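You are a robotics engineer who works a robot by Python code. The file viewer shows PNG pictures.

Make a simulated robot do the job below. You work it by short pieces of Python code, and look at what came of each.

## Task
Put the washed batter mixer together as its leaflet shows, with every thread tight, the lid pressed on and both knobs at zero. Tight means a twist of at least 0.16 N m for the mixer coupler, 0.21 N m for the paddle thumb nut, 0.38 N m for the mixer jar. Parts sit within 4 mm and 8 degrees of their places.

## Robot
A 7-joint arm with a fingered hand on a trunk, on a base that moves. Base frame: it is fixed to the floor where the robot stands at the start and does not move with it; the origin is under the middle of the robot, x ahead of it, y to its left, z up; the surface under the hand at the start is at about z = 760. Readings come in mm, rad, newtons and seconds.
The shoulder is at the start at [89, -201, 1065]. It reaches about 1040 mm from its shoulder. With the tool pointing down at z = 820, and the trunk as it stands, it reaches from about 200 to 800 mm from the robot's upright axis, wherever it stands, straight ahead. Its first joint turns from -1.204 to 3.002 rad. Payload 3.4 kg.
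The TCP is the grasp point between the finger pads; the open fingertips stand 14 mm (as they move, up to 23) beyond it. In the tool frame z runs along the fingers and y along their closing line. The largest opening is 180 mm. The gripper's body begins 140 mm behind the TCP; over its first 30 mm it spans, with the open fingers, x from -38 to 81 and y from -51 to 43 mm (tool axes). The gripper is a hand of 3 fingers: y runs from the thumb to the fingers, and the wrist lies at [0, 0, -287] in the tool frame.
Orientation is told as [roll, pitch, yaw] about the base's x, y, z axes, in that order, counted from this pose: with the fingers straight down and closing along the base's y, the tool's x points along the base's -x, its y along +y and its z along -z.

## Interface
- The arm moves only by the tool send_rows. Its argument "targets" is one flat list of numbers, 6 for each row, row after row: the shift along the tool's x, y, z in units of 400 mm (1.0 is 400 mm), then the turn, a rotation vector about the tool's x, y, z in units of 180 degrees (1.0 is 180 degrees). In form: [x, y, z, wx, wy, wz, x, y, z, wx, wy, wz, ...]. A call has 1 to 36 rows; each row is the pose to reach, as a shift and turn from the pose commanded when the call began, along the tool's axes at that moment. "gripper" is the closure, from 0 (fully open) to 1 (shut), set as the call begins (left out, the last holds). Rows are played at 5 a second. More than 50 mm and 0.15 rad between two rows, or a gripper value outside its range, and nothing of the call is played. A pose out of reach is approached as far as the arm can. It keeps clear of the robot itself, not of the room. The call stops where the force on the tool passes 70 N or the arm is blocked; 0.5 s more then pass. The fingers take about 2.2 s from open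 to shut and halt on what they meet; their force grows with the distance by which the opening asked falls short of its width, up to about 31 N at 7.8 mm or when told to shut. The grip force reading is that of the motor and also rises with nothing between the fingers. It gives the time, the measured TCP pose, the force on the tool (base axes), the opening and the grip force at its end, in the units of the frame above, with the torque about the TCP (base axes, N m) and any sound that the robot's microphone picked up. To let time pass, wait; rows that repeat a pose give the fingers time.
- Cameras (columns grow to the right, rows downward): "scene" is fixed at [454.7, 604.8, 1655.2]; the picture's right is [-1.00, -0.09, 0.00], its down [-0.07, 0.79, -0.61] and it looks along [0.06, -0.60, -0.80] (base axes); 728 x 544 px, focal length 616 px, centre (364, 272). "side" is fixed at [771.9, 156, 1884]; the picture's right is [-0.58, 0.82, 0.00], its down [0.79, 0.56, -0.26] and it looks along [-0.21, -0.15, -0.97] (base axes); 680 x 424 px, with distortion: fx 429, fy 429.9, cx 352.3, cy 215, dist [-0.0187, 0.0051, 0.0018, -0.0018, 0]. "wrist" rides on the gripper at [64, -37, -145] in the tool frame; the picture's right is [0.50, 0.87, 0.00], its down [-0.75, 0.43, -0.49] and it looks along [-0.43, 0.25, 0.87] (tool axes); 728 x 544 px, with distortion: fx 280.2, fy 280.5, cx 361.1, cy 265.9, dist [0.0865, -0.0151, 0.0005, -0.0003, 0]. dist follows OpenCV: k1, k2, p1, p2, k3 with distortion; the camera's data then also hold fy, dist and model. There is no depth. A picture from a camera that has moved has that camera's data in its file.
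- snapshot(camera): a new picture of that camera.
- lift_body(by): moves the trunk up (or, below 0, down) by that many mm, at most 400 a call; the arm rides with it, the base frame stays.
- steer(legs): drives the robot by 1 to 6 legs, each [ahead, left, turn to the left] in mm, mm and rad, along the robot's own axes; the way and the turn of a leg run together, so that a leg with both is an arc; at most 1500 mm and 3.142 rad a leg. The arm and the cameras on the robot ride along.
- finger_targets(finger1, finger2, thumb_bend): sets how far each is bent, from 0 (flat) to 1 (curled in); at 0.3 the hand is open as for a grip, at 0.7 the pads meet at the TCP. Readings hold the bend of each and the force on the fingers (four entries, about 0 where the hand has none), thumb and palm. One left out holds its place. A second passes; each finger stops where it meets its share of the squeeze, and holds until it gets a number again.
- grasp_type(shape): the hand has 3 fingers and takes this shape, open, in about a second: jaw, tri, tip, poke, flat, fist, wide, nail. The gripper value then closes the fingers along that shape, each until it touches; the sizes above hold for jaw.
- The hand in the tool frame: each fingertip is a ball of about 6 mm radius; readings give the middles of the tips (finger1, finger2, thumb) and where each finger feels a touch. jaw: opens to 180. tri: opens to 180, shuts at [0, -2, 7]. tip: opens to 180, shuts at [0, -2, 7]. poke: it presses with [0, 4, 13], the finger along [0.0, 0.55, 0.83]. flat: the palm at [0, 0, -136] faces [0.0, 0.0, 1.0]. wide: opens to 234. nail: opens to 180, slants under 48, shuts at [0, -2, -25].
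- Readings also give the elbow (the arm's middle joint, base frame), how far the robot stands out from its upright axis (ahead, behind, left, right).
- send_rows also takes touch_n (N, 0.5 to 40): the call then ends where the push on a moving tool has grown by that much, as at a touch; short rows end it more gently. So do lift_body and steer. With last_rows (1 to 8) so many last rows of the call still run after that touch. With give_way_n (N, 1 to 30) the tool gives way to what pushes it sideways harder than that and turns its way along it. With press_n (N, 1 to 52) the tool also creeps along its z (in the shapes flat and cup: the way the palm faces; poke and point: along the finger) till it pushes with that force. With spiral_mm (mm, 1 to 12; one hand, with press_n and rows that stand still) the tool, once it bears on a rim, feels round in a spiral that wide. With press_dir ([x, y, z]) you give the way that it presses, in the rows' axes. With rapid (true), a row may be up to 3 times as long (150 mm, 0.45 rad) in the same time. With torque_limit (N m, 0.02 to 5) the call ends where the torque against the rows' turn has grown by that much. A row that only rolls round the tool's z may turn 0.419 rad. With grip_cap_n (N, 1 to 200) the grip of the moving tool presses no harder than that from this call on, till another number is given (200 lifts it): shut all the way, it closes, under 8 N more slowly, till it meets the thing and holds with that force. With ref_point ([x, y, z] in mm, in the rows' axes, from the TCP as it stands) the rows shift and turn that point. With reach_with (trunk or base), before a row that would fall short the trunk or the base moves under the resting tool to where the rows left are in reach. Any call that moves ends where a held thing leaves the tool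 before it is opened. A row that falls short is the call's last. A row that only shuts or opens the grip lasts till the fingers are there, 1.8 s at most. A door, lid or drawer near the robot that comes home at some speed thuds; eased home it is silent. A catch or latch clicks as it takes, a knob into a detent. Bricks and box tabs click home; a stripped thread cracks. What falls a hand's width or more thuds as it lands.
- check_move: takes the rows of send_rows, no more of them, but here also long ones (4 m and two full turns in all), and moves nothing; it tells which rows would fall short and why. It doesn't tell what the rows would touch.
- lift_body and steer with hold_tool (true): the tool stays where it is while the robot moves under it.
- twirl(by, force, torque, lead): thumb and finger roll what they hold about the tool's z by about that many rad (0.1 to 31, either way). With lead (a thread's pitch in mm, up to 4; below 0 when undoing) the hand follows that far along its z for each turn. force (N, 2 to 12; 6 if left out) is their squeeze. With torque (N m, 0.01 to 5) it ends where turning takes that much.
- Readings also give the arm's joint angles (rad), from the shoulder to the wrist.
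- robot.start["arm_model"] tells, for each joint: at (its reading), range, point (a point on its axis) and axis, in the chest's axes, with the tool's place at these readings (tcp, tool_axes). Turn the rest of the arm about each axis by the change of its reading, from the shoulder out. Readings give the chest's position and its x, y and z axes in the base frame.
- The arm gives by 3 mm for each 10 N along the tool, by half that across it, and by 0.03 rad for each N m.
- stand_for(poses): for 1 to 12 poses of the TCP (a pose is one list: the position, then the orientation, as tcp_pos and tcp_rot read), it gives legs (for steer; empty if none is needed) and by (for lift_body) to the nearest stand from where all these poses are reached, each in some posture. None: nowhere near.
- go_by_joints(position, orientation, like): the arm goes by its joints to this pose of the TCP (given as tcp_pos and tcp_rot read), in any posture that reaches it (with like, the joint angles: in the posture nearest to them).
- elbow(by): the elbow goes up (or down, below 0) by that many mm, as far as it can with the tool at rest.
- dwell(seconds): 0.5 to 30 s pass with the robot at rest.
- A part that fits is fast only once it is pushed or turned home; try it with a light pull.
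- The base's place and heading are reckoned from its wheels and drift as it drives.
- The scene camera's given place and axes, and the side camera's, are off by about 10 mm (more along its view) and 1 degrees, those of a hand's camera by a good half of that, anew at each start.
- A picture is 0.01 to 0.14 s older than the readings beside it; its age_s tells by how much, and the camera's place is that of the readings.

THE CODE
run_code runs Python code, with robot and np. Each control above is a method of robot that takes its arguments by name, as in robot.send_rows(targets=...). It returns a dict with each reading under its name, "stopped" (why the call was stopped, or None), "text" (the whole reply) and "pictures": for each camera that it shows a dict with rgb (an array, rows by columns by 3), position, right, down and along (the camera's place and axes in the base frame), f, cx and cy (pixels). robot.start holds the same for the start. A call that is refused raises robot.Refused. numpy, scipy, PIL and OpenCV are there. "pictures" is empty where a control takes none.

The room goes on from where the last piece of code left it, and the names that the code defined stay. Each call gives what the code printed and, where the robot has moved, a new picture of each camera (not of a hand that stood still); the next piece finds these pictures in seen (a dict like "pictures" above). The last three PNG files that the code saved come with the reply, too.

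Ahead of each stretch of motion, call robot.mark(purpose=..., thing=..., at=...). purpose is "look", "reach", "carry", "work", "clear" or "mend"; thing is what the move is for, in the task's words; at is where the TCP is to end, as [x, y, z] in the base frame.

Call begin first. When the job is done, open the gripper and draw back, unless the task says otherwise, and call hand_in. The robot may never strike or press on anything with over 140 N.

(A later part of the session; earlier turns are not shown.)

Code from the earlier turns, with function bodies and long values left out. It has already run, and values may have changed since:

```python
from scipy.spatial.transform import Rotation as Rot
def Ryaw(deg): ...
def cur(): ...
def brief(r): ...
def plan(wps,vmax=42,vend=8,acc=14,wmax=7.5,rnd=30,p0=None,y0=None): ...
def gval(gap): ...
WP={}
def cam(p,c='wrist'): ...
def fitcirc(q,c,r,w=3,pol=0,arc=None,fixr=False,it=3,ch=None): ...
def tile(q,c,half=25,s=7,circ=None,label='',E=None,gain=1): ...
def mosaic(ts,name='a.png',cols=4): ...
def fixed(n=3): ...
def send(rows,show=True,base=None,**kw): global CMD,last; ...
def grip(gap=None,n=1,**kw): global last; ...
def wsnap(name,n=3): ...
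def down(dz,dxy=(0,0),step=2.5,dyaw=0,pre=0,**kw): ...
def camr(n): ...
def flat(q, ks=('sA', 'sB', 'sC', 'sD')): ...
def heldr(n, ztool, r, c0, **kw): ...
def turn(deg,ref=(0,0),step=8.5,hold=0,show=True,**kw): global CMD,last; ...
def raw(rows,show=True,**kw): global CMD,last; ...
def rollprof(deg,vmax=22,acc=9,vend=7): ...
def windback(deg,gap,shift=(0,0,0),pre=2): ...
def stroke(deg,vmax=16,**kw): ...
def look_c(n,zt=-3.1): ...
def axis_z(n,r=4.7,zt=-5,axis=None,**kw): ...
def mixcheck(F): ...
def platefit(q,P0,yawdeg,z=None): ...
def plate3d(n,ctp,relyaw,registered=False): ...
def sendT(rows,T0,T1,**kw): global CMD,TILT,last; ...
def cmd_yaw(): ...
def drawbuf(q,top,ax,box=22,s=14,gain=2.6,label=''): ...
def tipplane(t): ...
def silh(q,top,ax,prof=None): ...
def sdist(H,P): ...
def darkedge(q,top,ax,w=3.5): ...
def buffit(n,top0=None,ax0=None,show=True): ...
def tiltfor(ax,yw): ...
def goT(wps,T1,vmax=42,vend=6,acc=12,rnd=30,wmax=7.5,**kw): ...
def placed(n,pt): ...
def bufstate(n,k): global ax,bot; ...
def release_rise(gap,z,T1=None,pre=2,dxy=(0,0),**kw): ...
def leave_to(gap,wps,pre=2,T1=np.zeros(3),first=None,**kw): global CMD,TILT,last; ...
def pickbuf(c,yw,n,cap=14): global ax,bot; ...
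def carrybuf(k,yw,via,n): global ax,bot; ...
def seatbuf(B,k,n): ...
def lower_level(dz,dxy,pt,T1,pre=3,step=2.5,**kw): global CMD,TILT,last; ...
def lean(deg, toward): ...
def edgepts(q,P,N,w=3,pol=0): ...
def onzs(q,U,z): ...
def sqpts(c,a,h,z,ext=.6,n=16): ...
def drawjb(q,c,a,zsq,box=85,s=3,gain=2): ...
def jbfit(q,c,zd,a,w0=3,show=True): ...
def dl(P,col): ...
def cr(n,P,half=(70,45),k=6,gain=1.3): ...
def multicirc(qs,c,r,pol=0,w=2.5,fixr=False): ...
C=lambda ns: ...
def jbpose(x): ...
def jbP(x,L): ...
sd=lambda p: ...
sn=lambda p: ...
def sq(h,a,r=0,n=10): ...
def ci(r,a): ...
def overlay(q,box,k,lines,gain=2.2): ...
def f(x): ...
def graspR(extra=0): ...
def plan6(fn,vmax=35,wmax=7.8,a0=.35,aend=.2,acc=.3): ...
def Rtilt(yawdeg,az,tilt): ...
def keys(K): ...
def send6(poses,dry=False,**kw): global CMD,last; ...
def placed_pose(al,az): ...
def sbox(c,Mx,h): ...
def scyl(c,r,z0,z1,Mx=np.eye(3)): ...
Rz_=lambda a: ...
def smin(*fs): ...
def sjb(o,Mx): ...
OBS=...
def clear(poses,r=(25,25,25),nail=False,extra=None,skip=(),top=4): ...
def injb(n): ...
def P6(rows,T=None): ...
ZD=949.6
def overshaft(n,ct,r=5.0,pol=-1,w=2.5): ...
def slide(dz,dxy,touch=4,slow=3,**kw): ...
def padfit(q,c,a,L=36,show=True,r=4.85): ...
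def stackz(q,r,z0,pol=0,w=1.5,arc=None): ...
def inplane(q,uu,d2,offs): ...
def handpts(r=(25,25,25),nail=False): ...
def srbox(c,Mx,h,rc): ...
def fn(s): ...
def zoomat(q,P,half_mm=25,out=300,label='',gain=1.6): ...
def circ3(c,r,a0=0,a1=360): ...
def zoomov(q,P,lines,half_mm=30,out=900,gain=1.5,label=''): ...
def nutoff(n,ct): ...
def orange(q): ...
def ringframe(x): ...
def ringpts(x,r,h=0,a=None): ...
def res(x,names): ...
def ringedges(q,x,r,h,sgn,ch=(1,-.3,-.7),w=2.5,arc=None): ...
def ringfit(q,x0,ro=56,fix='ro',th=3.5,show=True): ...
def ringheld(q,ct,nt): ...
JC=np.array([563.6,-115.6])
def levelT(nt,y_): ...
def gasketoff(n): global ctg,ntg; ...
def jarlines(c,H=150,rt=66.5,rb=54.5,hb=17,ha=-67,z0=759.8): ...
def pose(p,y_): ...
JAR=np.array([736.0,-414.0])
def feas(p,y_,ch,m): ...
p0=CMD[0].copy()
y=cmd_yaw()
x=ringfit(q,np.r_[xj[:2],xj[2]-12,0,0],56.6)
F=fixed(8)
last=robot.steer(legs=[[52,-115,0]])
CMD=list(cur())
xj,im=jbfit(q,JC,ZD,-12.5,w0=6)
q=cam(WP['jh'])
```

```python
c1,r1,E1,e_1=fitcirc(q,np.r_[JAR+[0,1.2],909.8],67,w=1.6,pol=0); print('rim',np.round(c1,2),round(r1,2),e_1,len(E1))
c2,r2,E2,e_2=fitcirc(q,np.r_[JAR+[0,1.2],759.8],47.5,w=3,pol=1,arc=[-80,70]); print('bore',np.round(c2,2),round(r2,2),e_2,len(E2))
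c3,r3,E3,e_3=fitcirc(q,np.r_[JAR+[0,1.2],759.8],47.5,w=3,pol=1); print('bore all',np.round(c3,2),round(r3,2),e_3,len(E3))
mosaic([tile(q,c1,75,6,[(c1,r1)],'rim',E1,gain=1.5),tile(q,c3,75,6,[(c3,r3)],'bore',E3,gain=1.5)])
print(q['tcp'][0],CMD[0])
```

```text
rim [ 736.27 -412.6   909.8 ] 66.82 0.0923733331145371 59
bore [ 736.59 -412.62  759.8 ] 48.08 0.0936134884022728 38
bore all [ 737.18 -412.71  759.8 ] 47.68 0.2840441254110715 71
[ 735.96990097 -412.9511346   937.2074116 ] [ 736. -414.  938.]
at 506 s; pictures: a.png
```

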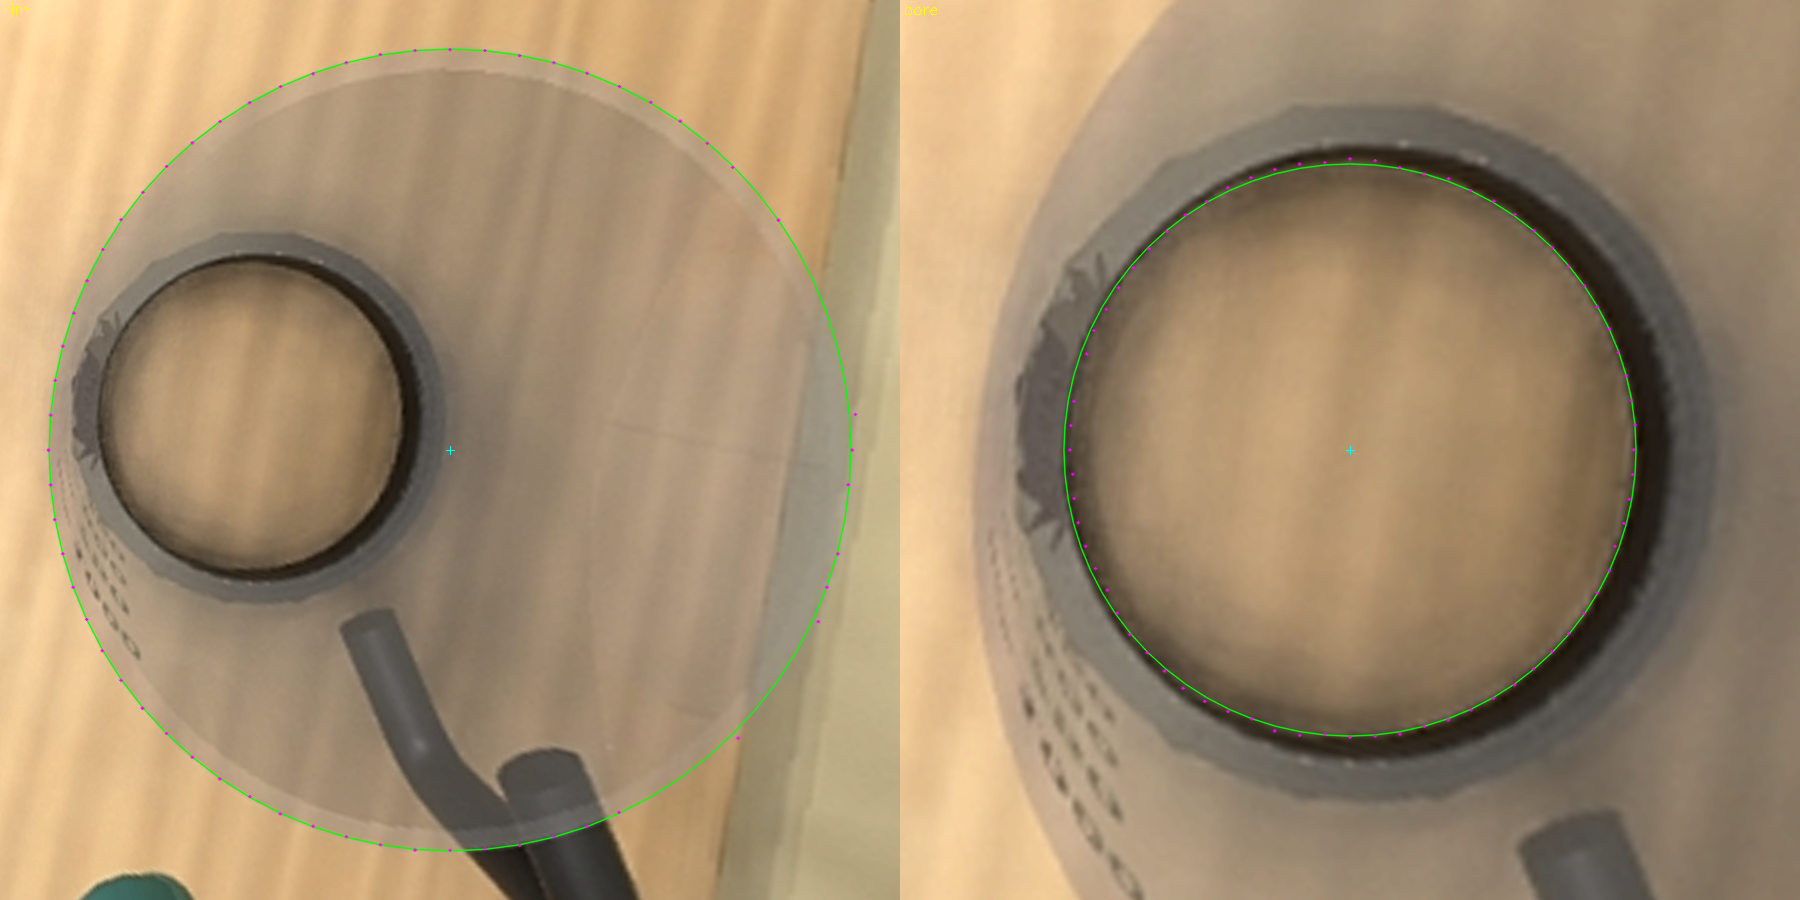

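```python
robot.mark(purpose="reach",thing="mixer jar",at=[736,-413,898])
p0=CMD[0].copy()
r=send([(p0+[0,0,-z],-37) for z in (8,20,31,38,40)],gripper=float(gval(146)))
r=grip(None,grip_cap_n=16)
def jarheld(n,z0=None):
    """rim and bore of the held jar, in the tool frame"""
    global ctr,ctb
    wsnap(n); q=cam(WP[n]); p_,R_=q['tcp']; yy=np.degrees(np.arctan2(*(p_-q['position'])[1::-1]))
    c1,r1,E1,e_1=fitcirc(q,p_+R_@ctr,66.8,w=2.0,pol=0); o_=q['position']; c1b=o_+(c1-o_)*66.8/r1
    c2,r2,E2,e_2=fitcirc(q,p_+R_@ctb,48.1,w=3,pol=0,arc=[yy-80,yy+80]); 
    print('rim',np.round(R_.T@(c1-p_),2),round(r1,2),round(e_1,2),'scaled',np.round(R_.T@(c1b-p_),2),'bore',np.round(R_.T@(c2-p_),2),round(r2,2),round(e_2,2))
    return q,R_.T@(c1b-p_),R_.T@(c2-p_),[tile(q,c1,75,6,[(c1,r1)],'rim',E1,gain=1.5),tile(q,c2,75,6,[(c2,r2)],'bore',E2,gain=1.5)]
zt=cur()[0][2]; ctr=np.array([.5,.8,zt-909.8]); ctb=np.array([.5,.8,zt-759.8])
q,a_,b_,T=jarheld('jg'); mosaic(T)
```

```text
t 507.1 stop: None | p [737.2, -412.1, 898.9] rot [ -0.1  -0.1 -37.2] F [-0.3, 1.0, -0.5] T [0.0, 0.0, 0.03] gap 146.3 ff 0.1
   tips [[69.0, 39.5, 6.4], [-68.9, 38.9, 7.3], [0.4, -78.9, 6.4]] fF [0.0, 0.1, 0.0, 0.0, 0.1, 0.0] q [0.953, 0.806, -1.042, 1.133, 1.166, -1.443, -0.679]
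   > joints allow a turn about the tool's z of: [4.363, -2.269]
   err [1.2 1.9 0.9]
t 508.6 stop: None | p [737.2, -412.5, 899.0] rot [ -0.1  -0.1 -37.2] F [-1.1, -0.1, 0.8] T [0.04, -0.01, 0.01] gap 124.2 ff 16.0
   tips [[59.4, 34.7, 8.0], [-60.0, 34.4, 7.3], [-0.5, -69.4, 6.5]] fF [14.8, 14.8, 0.0, 0.1, 17.1, 0.0] q [0.953, 0.808, -1.042, 1.133, 1.166, -1.442, -0.679]
   > mean force: [-0.27, -0.52, 0.07]
   > touch: [[56.0, 33.1, 7.3], [-56.5, 33.1, 7.0], [0.0, -66.1, -0.8]]
   > joints allow a turn about the tool's z of: [4.363, -2.269]
rim [ -0.54  -0.02 -10.8 ] 67.34 0.1 scaled [ -0.01  -0.29 -11.87] bore [ -0.9   -1.06 139.2 ] 48.27 0.09
at 509 s; pictures: scene, wrist, side, a.png
```

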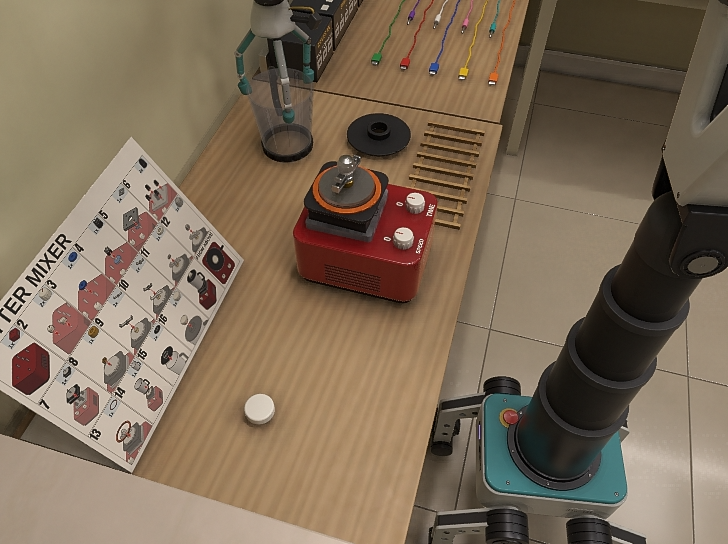

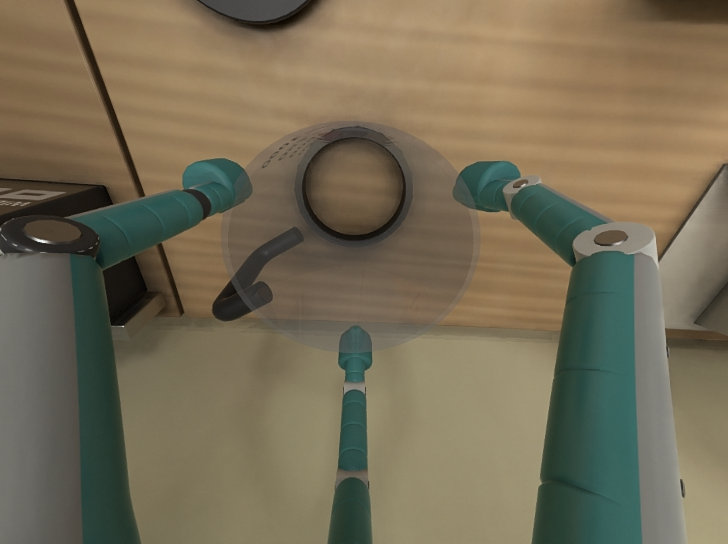

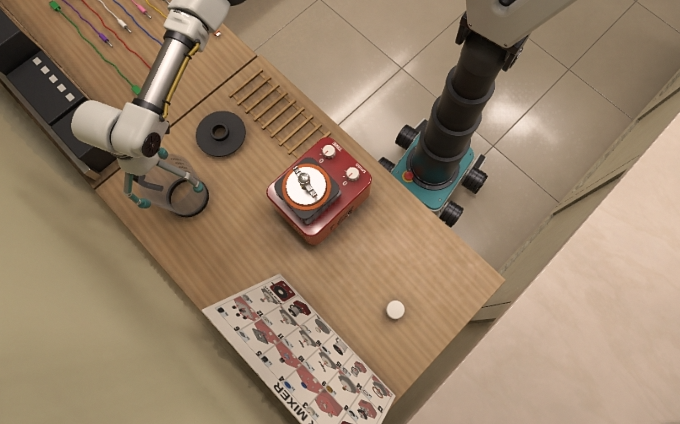

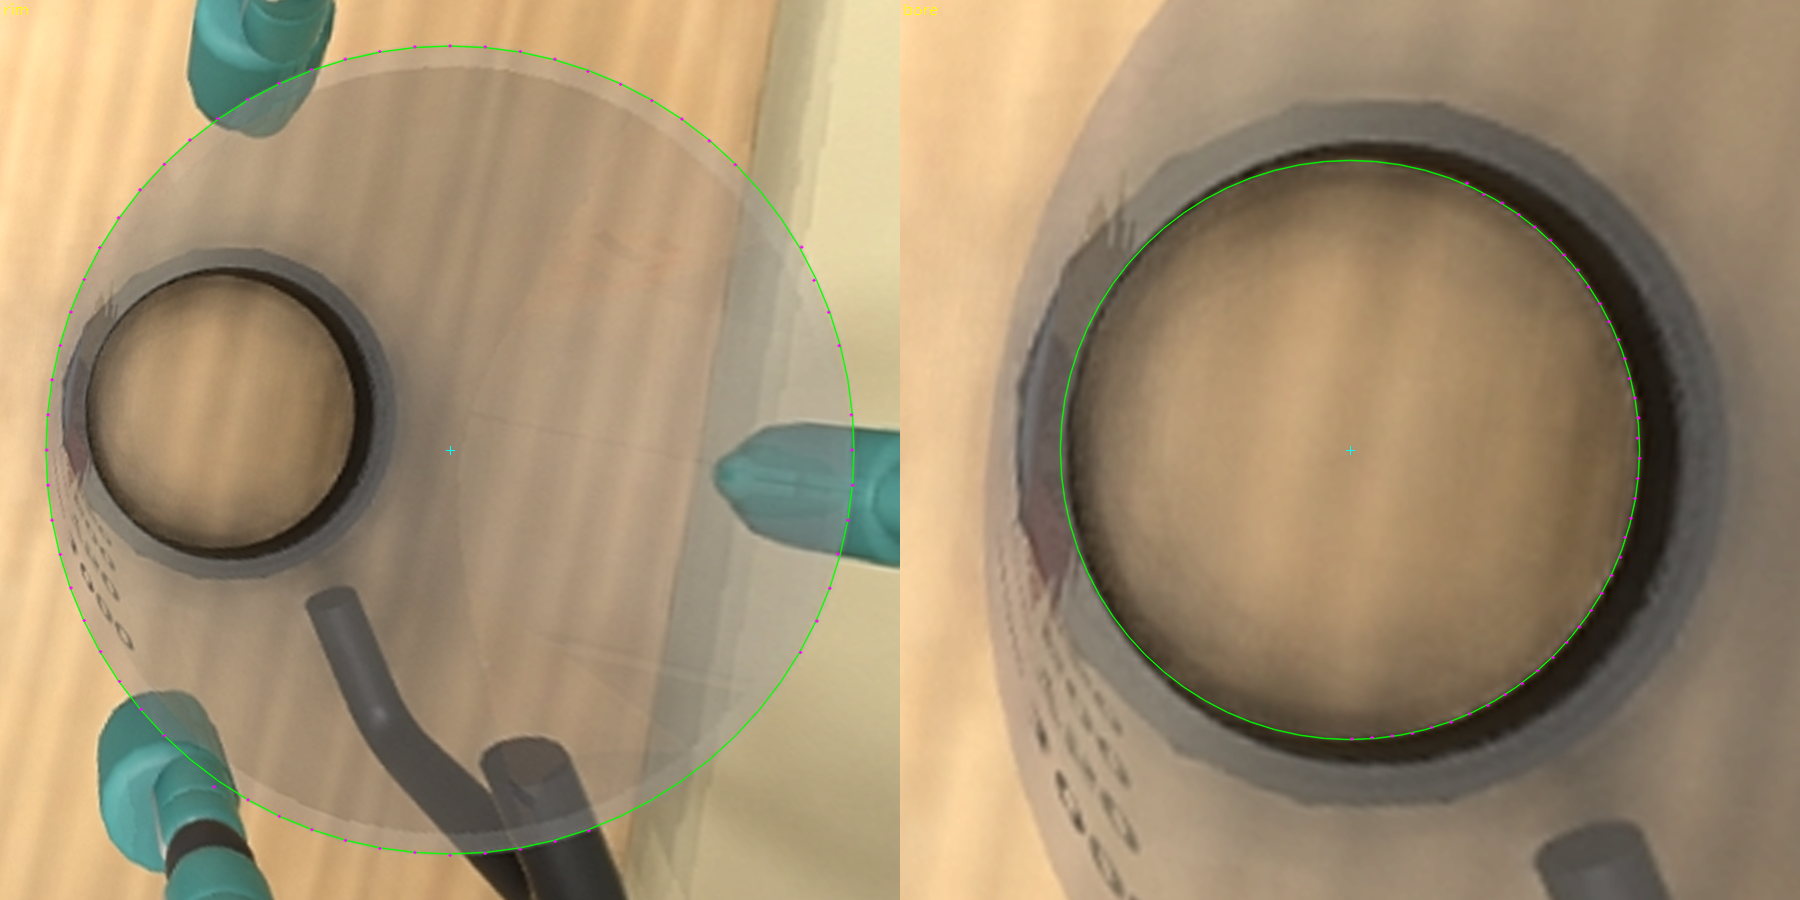

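```python
robot.mark(purpose="carry",thing="mixer jar",at=[737,-412,945])
ctr=np.array([0,-.3,-11.8]); ctb=np.array([-.7,-1.0,138.4])
p0=CMD[0].copy()
r=send([(p0+[0,0,z],-37) for z in (3,10,22,36,46)])
q,a_,b_,T=jarheld('jl'); mosaic(T)
```

```text
t 510.1 stop: None | p [737.2, -412.5, 945.2] rot [ -0.1   0.  -37.2] F [0.2, -0.2, -3.2] T [0.02, 0.04, 0.01] gap 124.0 ff 15.7
   tips [[59.4, 34.7, 8.0], [-59.7, 35.6, 8.0], [-0.5, -69.4, 6.5]] fF [15.8, 15.8, 0.0, 0.0, 16.5, 0.0] q [0.988, 0.85, -1.014, 1.22, 1.183, -1.527, -0.648]
   > touch: [[55.5, 32.8, 6.7], [-56.6, 34.2, 7.0], [0.1, -65.6, 0.1]]
   > joints allow a turn about the tool's z of: [4.363, -2.269]
   err [1.2 1.5 1.2]
rim [  0.01  -0.13 -11.8 ] 66.74 0.11 scaled [ -0.04  -0.1  -11.68] bore [ -0.48  -1.22 138.4 ] 48.15 0.1
at 510 s; pictures: scene, wrist, side, a.png
```

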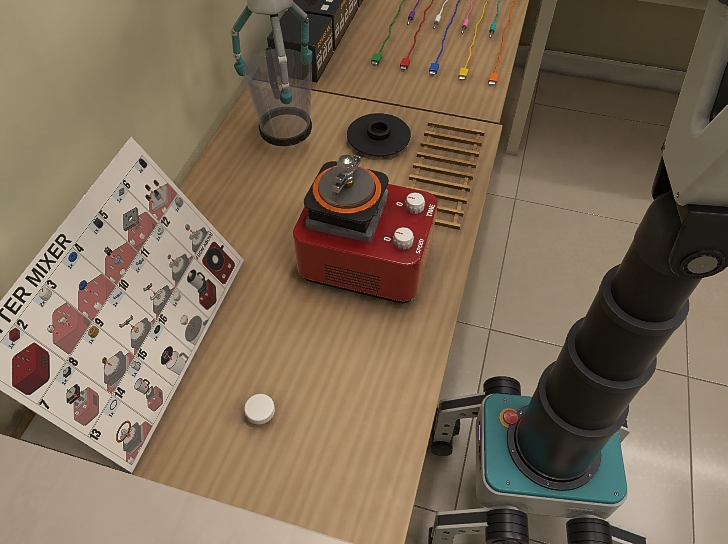

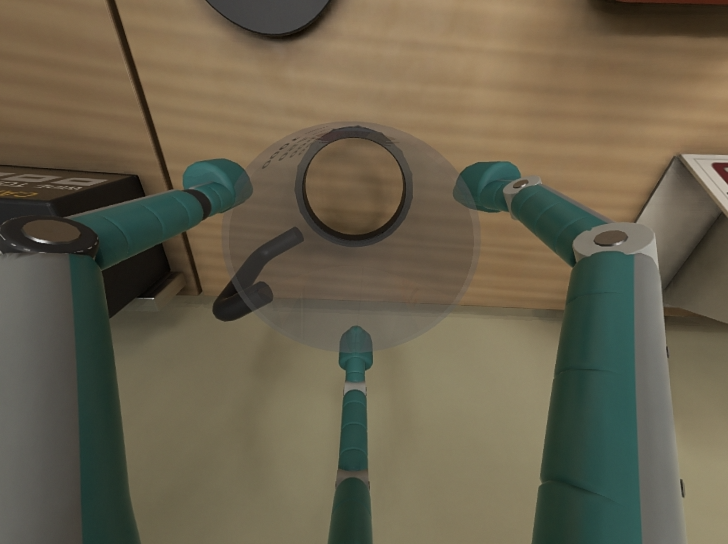

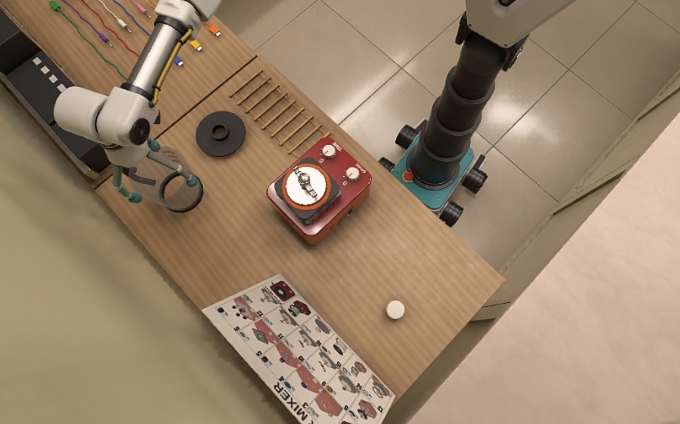

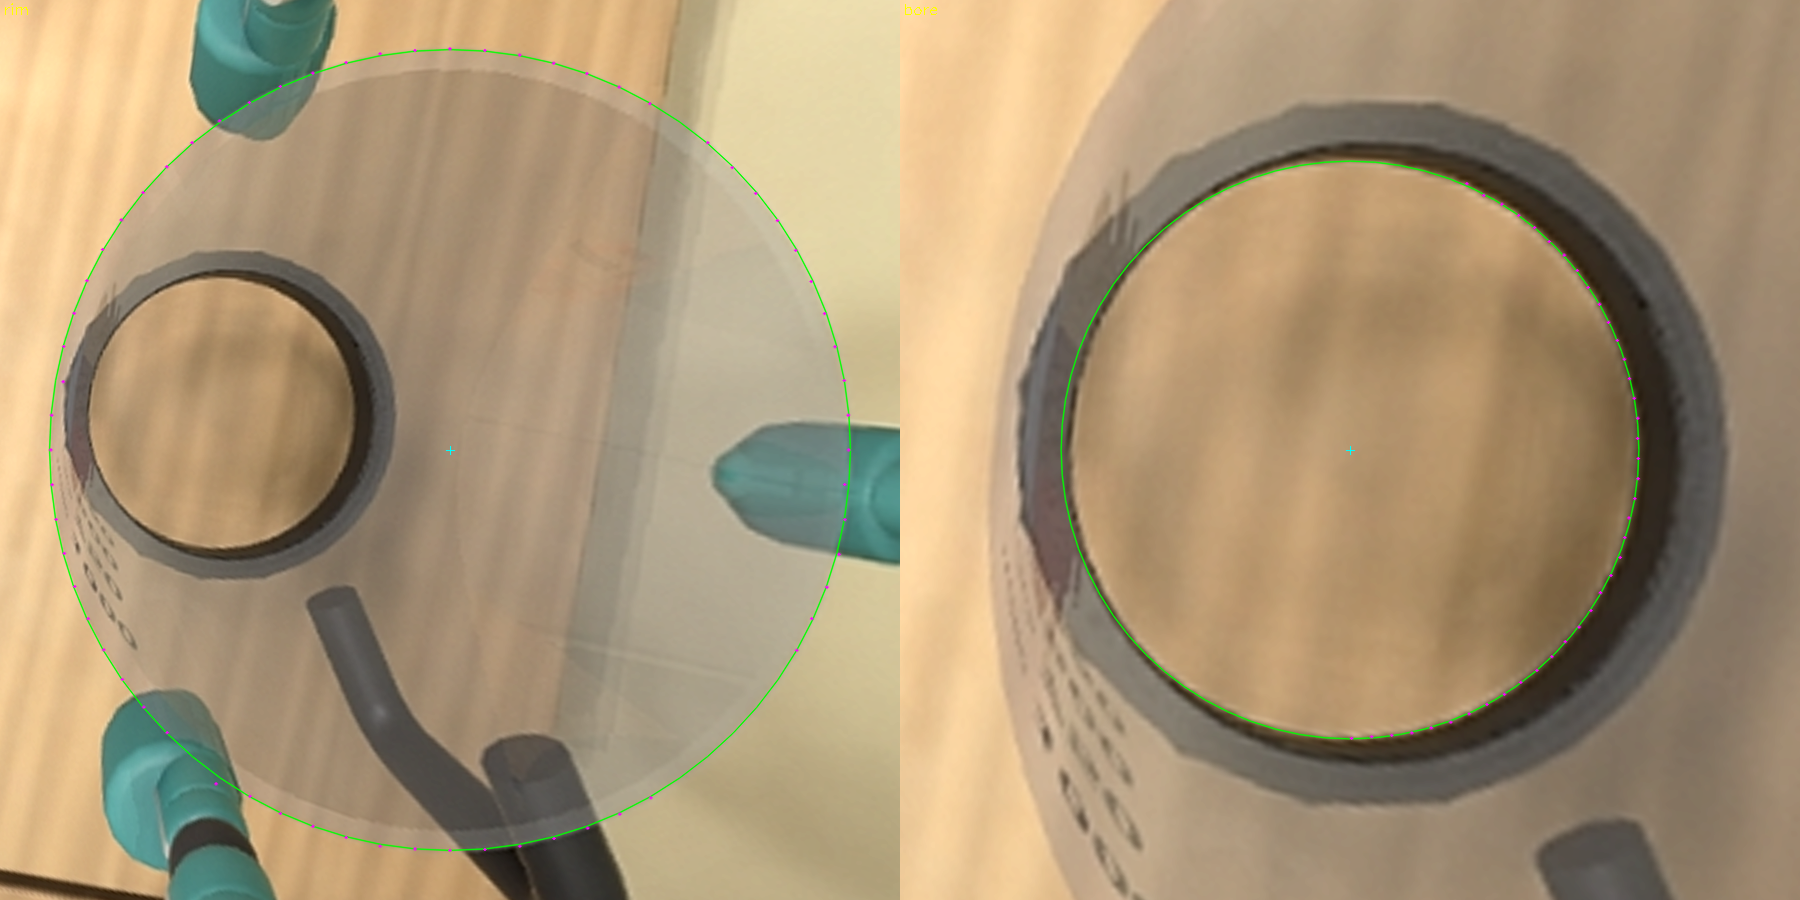

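```python
ctr=np.array([0,-.1,-11.7]); ctb=np.array([-.5,-1.2,138.4]); yw=120; JC=np.array([563.7,-115.4])
ax=(ctr-ctb)/np.linalg.norm(ctr-ctb); T1=levelT(ax,yw)*0.5; R1=Rot.from_rotvec(T1).as_matrix()@Ryaw(yw); print(np.degrees(T1))
hov=np.r_[JC,990]-R1@ctb
wps=[((715,-385,1090),0),((650,-270,1174),50),(np.r_[hov[:2],1174],105),(hov,yw)]
rows=plan(wps,vmax=40,vend=4,acc=9,rnd=35,wmax=8,p0=CMD[0],y0=cmd_yaw()); n=len(rows)
poses=[(a_,Rot.from_rotvec(T1*min(1,(i+1)/(n-5))).as_matrix()@Ryaw(y_)) for i,(a_,y_) in enumerate(rows)]
jarx=np.array([[rr*np.cos(a),rr*np.sin(a),z_,4] for a in np.radians(np.arange(0,360,10)) for rr,z_ in ((52,134.4),(55,100),(59,60))]+[[-100*np.cos(np.radians(30)),-100*np.sin(np.radians(30)),z_,8] for z_ in (15,50,80)])
OBS.pop('jar',None)
for ps_,rw in zip(poses,rows): print(np.round(ps_[0]),round(rw[1]),end=' '); clear([ps_],r=(69,)*3,extra=jarx,skip=('table','jb'),top=2)
send6(poses,dry=True)
```

```text
[-0.18761247  0.13409975  0.        ]
[ 735. -413.  951.] -35 clearance [('lid', (83.9, 0, 170)), ('mixer', (171.3, 0, 4))]
[ 733. -410.  965.] -32 clearance [('lid', (88.0, 0, 170)), ('mixer', (173.6, 0, 4))]
[ 730. -406.  986.] -26 clearance [('lid', (97.3, 0, 173)), ('mixer', (173.1, 0, 87))]
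[ 726. -400. 1014.] -19 clearance [('lid', (114.8, 0, 173)), ('mixer', (168.7, 0, 90))]
[ 722. -394. 1045.] -11 clearance [('lid', (138.3, 0, 176)), ('mixer', (163.6, 0, 92))]
[ 716. -387. 1074.] -4 clearance [('mixer', (162.1, 0, 95)), ('lid', (162.6, 0, 176))]
[ 709. -374. 1095.] 4 clearance [('mixer', (157.3, 0, 95)), ('lid', (181.2, 0, 179))]
[ 699. -357. 1110.] 12 clearance [('mixer', (149.1, 0, 98)), ('stack', (178.2, 0, 99))]
[ 689. -339. 1123.] 20 clearance [('mixer', (142.1, 0, 101)), ('stack', (159.0, 0, 101))]
[ 679. -321. 1137.] 28 clearance [('mixer', (139.1, 0, 104)), ('stack', (139.1, 0, 104))]
[ 669. -303. 1150.] 36 clearance [('stack', (120.9, 0, 107)), ('mixer', (140.4, 0, 107))]
[ 658. -285. 1162.] 43 clearance [('stack', (104.6, 0, 107)), ('mixer', (140.6, 0, 110))]
[ 647. -265. 1170.] 51 clearance [('stack', (88.2, 0, 110)), ('mixer', (140.0, 0, 113))]
[ 636. -244. 1174.] 59 clearance [('stack', (71.3, 0, 113)), ('mixer', (138.3, 0, 116))]
[ 623. -222. 1174.] 67 clearance [('stack', (56.0, 0, 116)), ('mixer', (137.2, 0, 119))]
[ 611. -200. 1174.] 75 clearance [('stack', (40.1, 0, 119)), ('mixer', (137.2, 0, 128))]
[ 598. -178. 1174.] 83 clearance [('stack', (28.1, 0, 119)), ('mixer', (137.1, 0, 134))]
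[ 586. -156. 1174.] 91 clearance [('stack', (27.5, 0, 128)), ('mixer', (137.1, 0, 143))]
[ 574. -135. 1173.] 98 clearance [('stack', (29.6, 0, 125)), ('mixer', (136.1, 0, 143))]
[ 566. -120. 1165.] 106 clearance [('stack', (34.3, 0, 131)), ('mixer', (128.4, 0, 146))]
[ 563. -116. 1152.] 112 clearance [('stack', (27.2, 0, 146)), ('mixer', (114.7, 0, 149))]
[ 563. -116. 1139.] 117 clearance [('stack', (14.9, 0, 149)), ('mixer', (101.6, 0, 149))]
[ 563. -116. 1131.] 119 clearance [('stack', (8.4, 0, 149)), ('mixer', (93.9, 0, 149))]
[ 563. -116. 1128.] 120 clearance [('stack', (6.8, 0, 149)), ('mixer', (91.5, 0, 152))]
24 every row is in reach
fingertips at the last pose, as now bent (base frame): [[562.0, -184.0, 1122.0], [503.0, -82.0, 1121.0], [623.0, -81.0, 1121.0]]
at 510 s; pictures: scene, wrist, side
```

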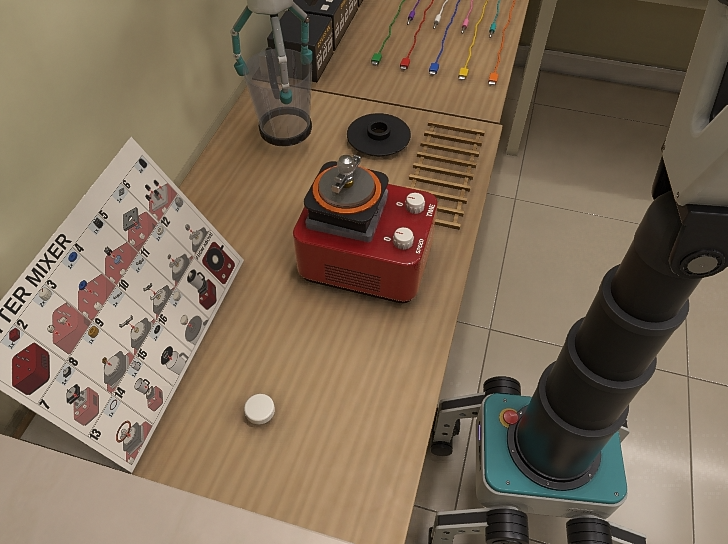

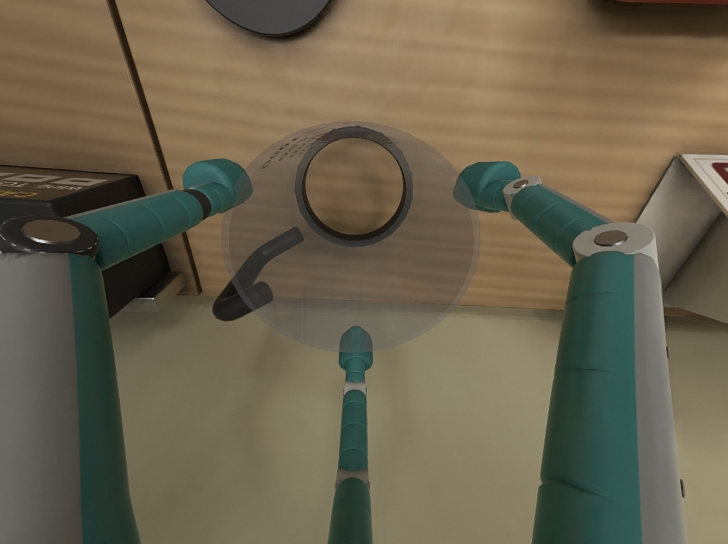

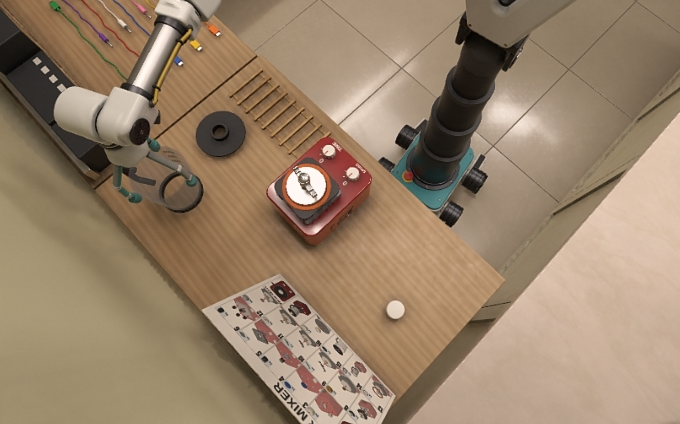

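```python
robot.mark(purpose="carry",thing="mixer jar",at=hov.tolist())
r=send6(poses); TILT=T1.copy()
def jaroff(n):
    global ctr,ctb
    q,a_,b_,T=jarheld(n); ctr=a_; p_,R_=q['tcp']
    cd,rd,Ed,ed=fitcirc(q,np.r_[JC,949.3],45.6,w=3.5,pol=1); o_=q['position']; cd2=o_+(cd-o_)*45.6/rd
    print('disc',np.round(cd,2),round(rd,2),round(ed,2),len(Ed),'bore-disc',np.round(p_+R_@b_-cd,2),'scaled',np.round(p_+R_@b_-cd2,2))
    return q,p_+R_@b_-cd,[T[1],tile(q,cd,75,6,[(cd,rd)],'disc',Ed,gain=1.5)]
q,off,T=jaroff('js'); mosaic(T)
```

```text
t 515.2 stop: None | p [563.2, -115.9, 1128.6] rot [  0.    0.3 119.8] F [0.3, -0.6, -2.6] T [-0.03, 0.0, -0.01] gap 123.1 ff 15.9
   tips [[57.7, 35.8, 6.4], [-59.7, 36.9, 6.5], [0.1, -67.3, 6.8]] fF [15.9, 16.1, 0.1, 0.0, 15.3, 0.0] q [1.347, 0.922, -1.281, 2.271, 1.531, -1.747, -2.332]
   > touch: [[55.0, 34.2, 6.4], [-55.7, 34.6, 7.3], [0.2, -64.8, -0.2]]
   > joints allow a turn about the tool's z of: [5.236, -0.524]
   err [-0.   0.1  0.2]
rim [ -0.09   0.64 -11.7 ] 66.81 0.21 scaled [ -0.08   0.64 -11.72] bore [ -0.34  -0.74 138.4 ] 48.33 0.09
disc [ 563.97 -115.06  949.3 ] 45.48 0.15 62 bore-disc [ 0.24 -0.69 40.1 ] scaled [ 0.4  -0.79 40.97]
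at 515 s; pictures: scene, wrist, side, a.png
```

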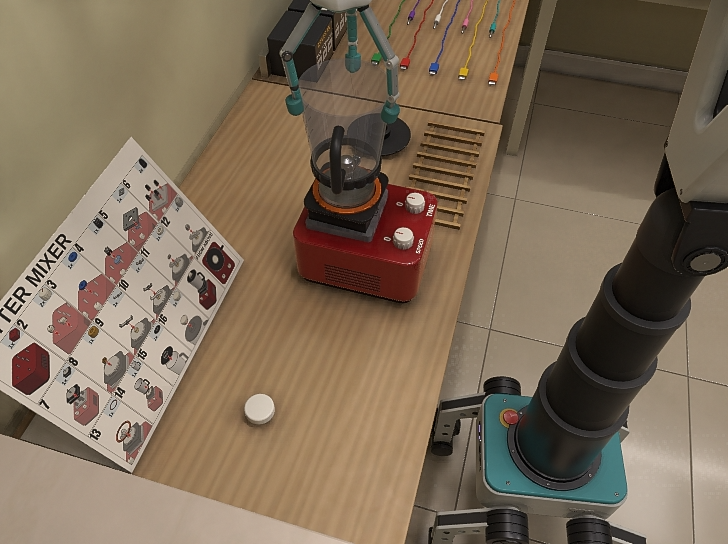

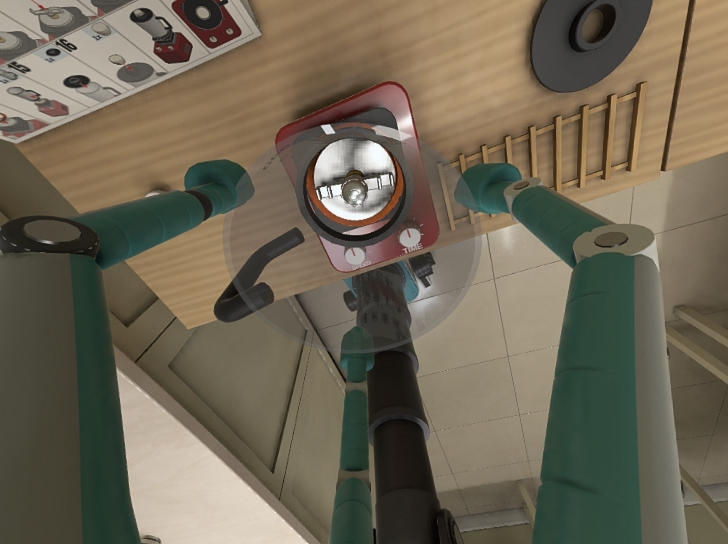

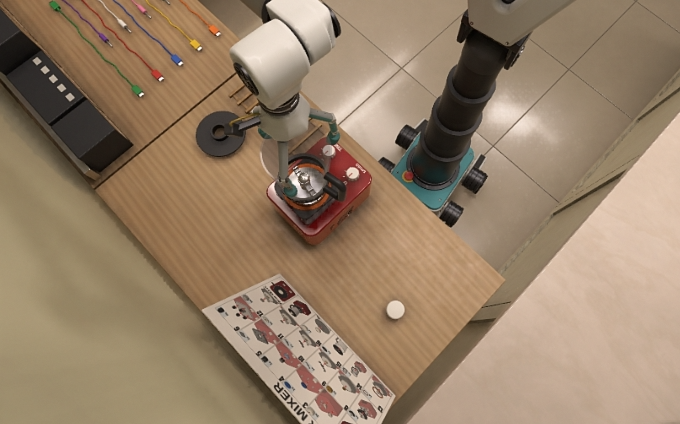

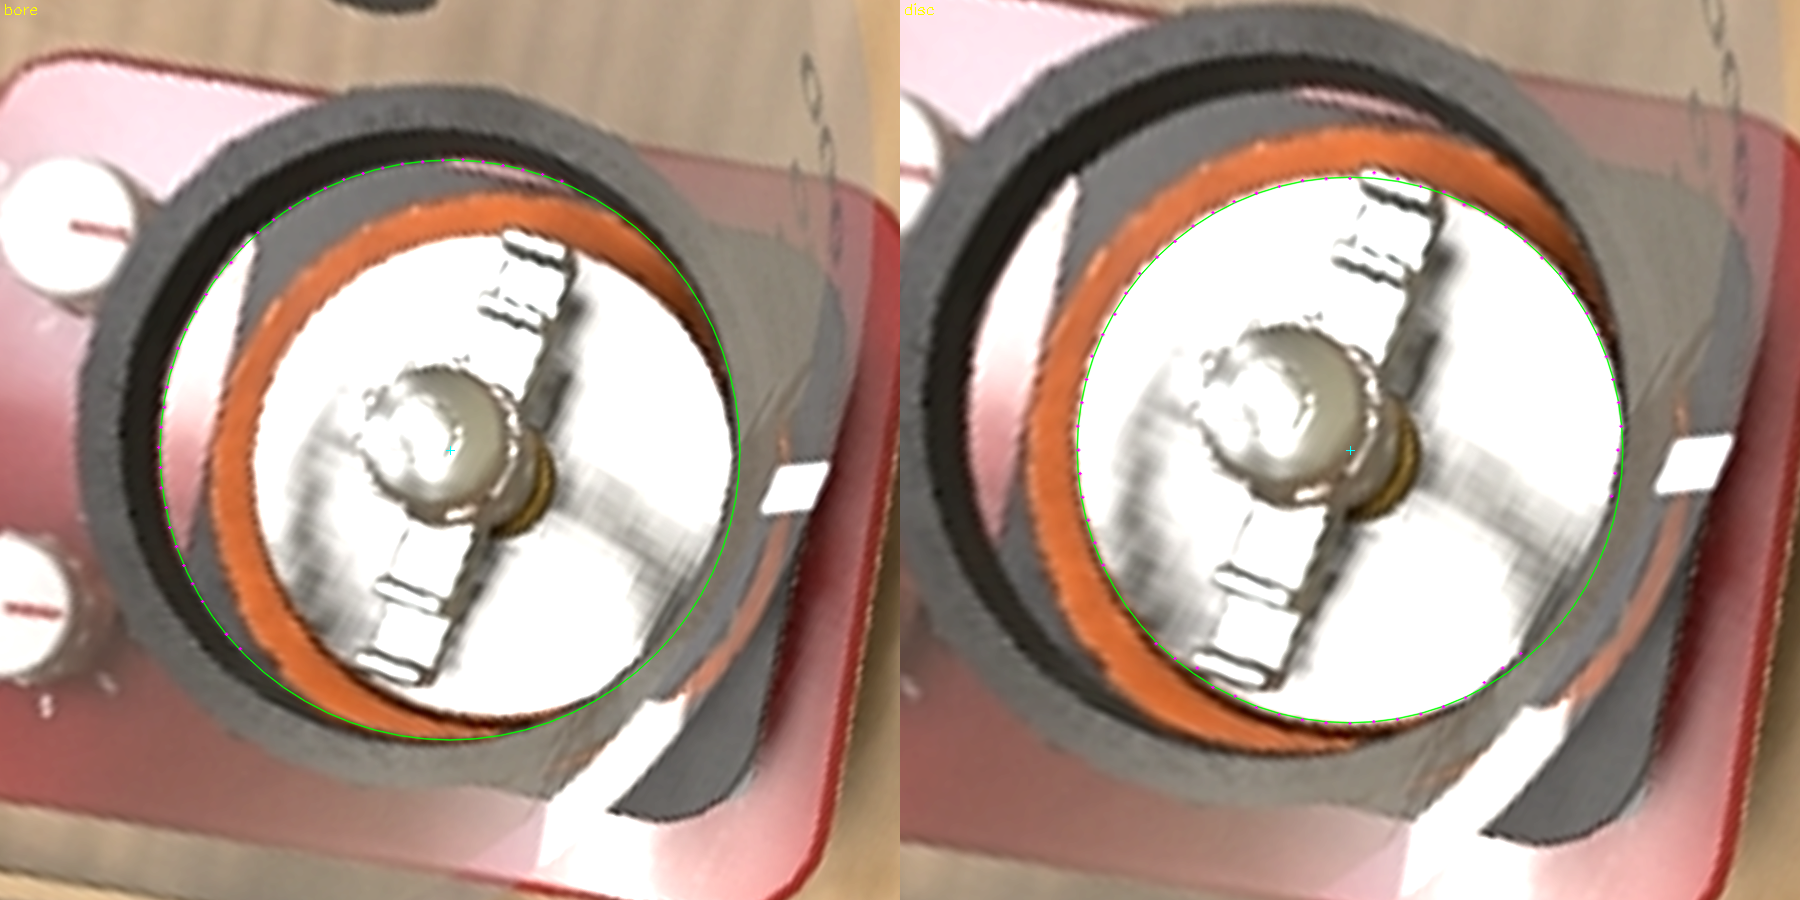

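```python
robot.mark(purpose="carry",thing="mixer jar",at=(cur()[0]+[0,.7,-44]).tolist())
p0=CMD[0].copy(); y=cmd_yaw()
r=send([(p0+[-.3*f,.7*f,-z],y) for f,z in ((.6,4),(1,12),(1,22),(1,31),(1,36))])
q,off,T=jaroff('js2'); mosaic(T)
```

```text
t 516.6 stop: None | p [564.7, -114.6, 1091.0] rot [  0.    0.3 119.8] F [0.1, 0.8, -3.3] T [-0.07, 0.0, 0.0] gap 123.1 ff 16.5
   tips [[57.7, 35.8, 6.4], [-59.7, 36.9, 6.5], [0.1, -67.3, 6.8]] fF [15.7, 16.2, 0.0, 0.0, 15.2, 0.0] q [1.283, 0.92, -1.321, 2.264, 1.442, -1.702, -2.346]
   > touch: [[56.1, 34.1, 6.9], [-56.3, 35.0, 7.2], [-0.2, -64.6, 0.3]]
   > joints allow a turn about the tool's z of: [5.411, -0.524]
   err [ 1.8  0.7 -1.4]
rim [ -0.2    0.65 -11.72] 66.83 0.2 scaled [ -0.17   0.64 -11.78] bore [ -0.13  -0.33 138.4 ] 45.28 0.11
disc [ 563.73 -114.16  949.3 ] 45.66 0.1 69 bore-disc [ 1.41 -0.75  4.27] scaled [ 1.34 -0.7   3.91]
at 517 s; pictures: scene, wrist, side, a.png
```

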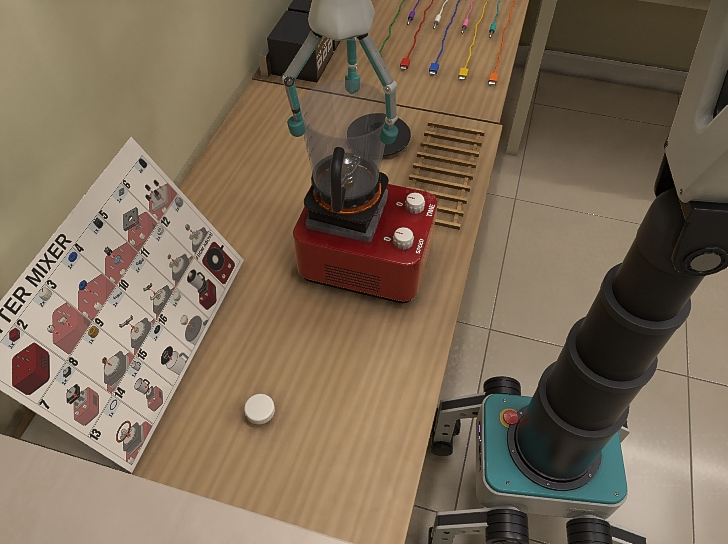

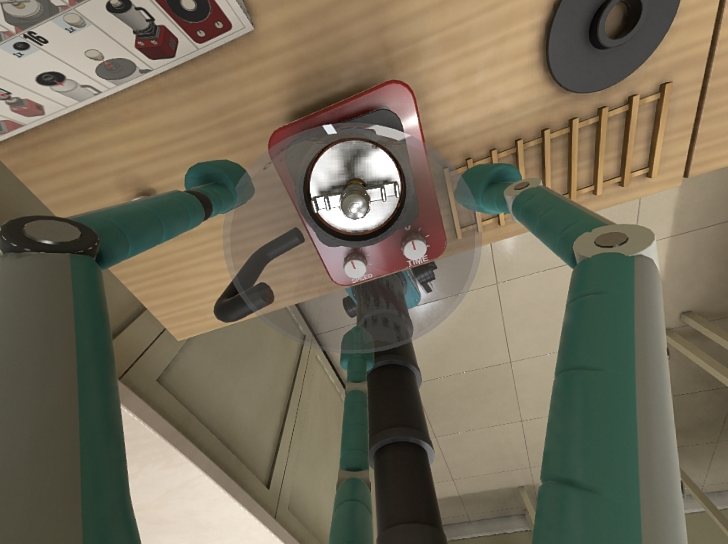

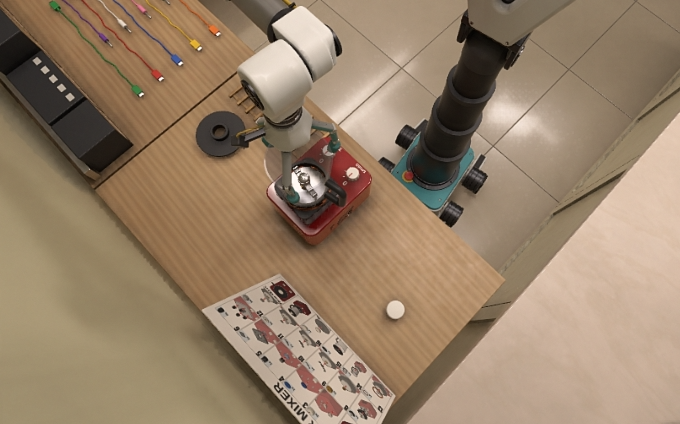

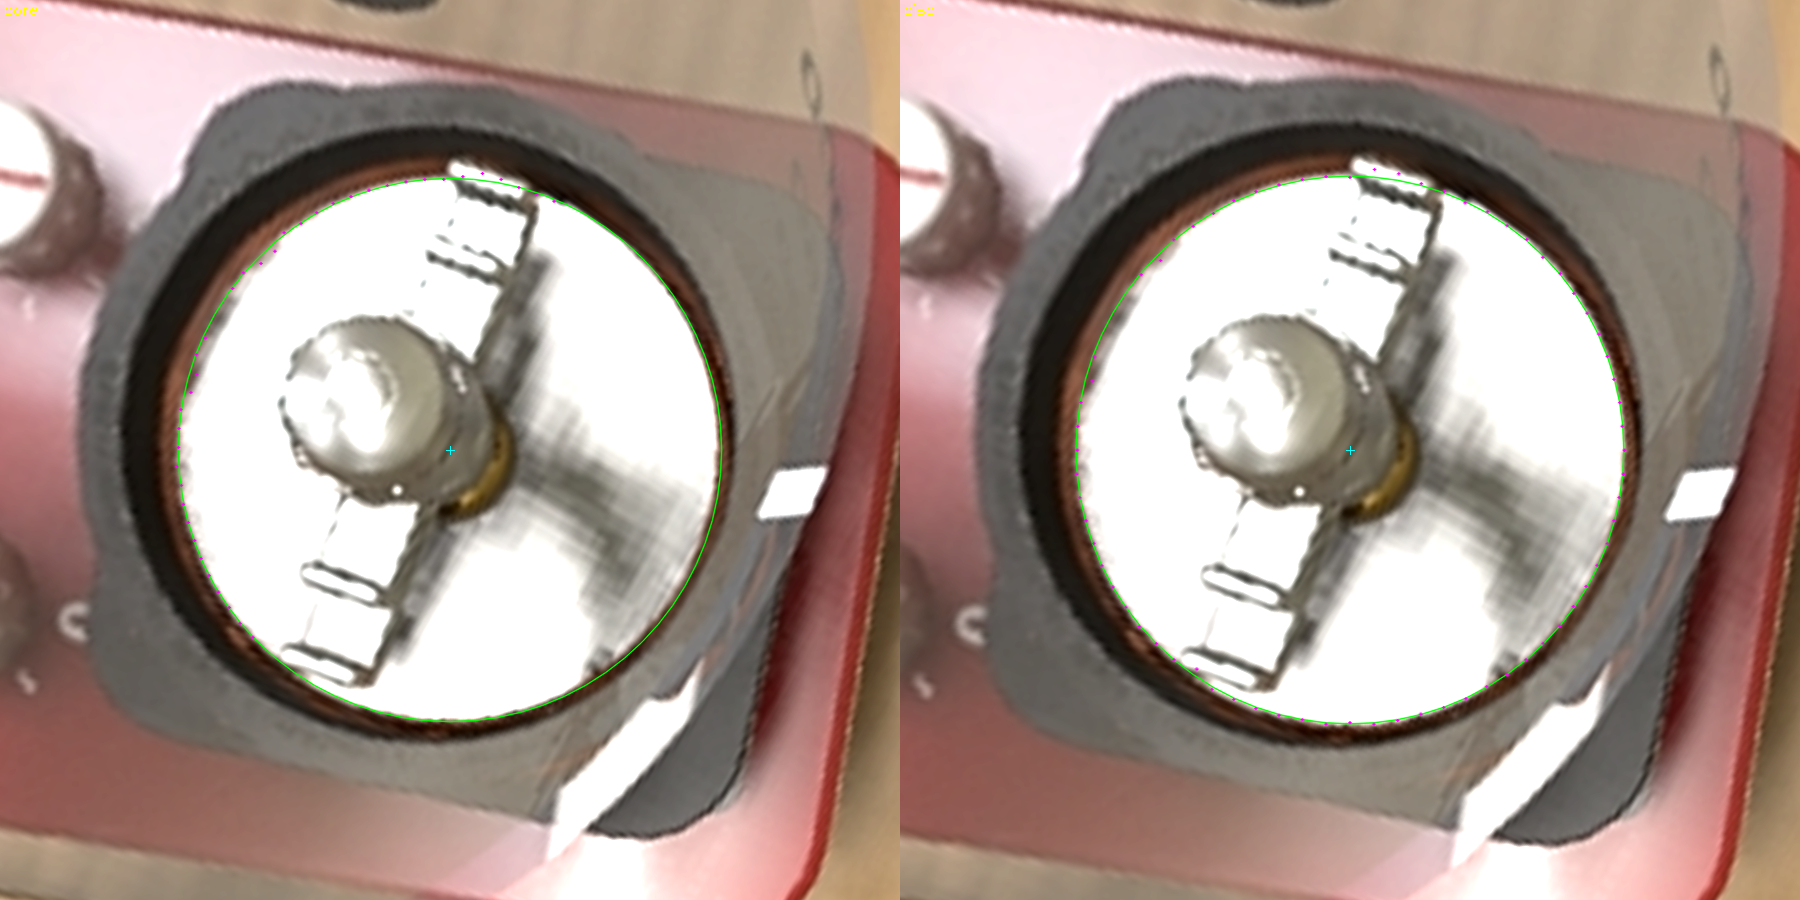

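```python
r=down(14,dxy=(-1.4,.4),step=1.8,pre=1,touch_n=3)
def jarz(n):
    wsnap(n); q=cam(WP[n]); p_,R_=q['tcp']
    c1,r1,E1,e_1=fitcirc(q,p_+R_@ctr,66.8,w=2.0,pol=0); o_=q['position']; c1b=o_+(c1-o_)*66.8/r1
    cd,rd,Ed,ed=fitcirc(q,np.r_[JC,949.3],45.6,w=3.5,pol=1); cd2=o_+(cd-o_)*45.6/rd
    print('rim in tool',np.round(R_.T@(c1b-p_),2),'rim',np.round(c1b,1),'disc',np.round(cd,1),round(rd,2),'rim-disc',np.round(c1b-cd,2),'scaled',np.round(c1b-cd2,2))
    return [tile(q,cd,75,5,[(cd,rd)],'disc',Ed,gain=1.3)]
T=jarz('jd'); F=fixed(8); mosaic(T+[zoomat(F['scene'],np.r_[JC,960.],85,750,gain=1.8)])
```

```text
t 518.5 stop: stopped in row 7: the force on the tool changed by as much as was asked; the commanded pose now lies on the row's line, as far along as the tool got | p [563.0, -115.2, 1084.9] rot [  0.2   0.1 119.8] F [1.5, 0.1, -1.4] T [-0.06, 0.05, 0.08] gap 123.6 ff 16.6
   tips [[58.2, 37.7, 6.8], [-59.7, 36.9, 6.5], [0.1, -67.3, 6.8]] fF [15.6, 16.1, 0.1, 0.1, 15.9, 0.0] q [1.272, 0.918, -1.328, 2.262, 1.429, -1.695, -2.347]
   > touch: [[55.6, 33.9, 6.8], [-56.4, 35.1, 6.4], [-0.4, -64.7, 0.2]]
   > joints allow a turn about the tool's z of: [5.411, -0.524]
   > stopped in row 7: the force on the tool changed by as much as was asked; the commanded pose now lies on the row's line, as far along as the tool got
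   err [ 1.5 -0.3  6.5]
rim in tool [  0.08   0.76 -12.18] rim [ 562.1 -114.2 1097.8] disc [ 561.5 -113.6  949.3] 45.72 rim-disc [  0.64  -0.58 148.46] scaled [  0.47  -0.48 147.7 ]
at 519 s; pictures: scene, wrist, side, a.png
```

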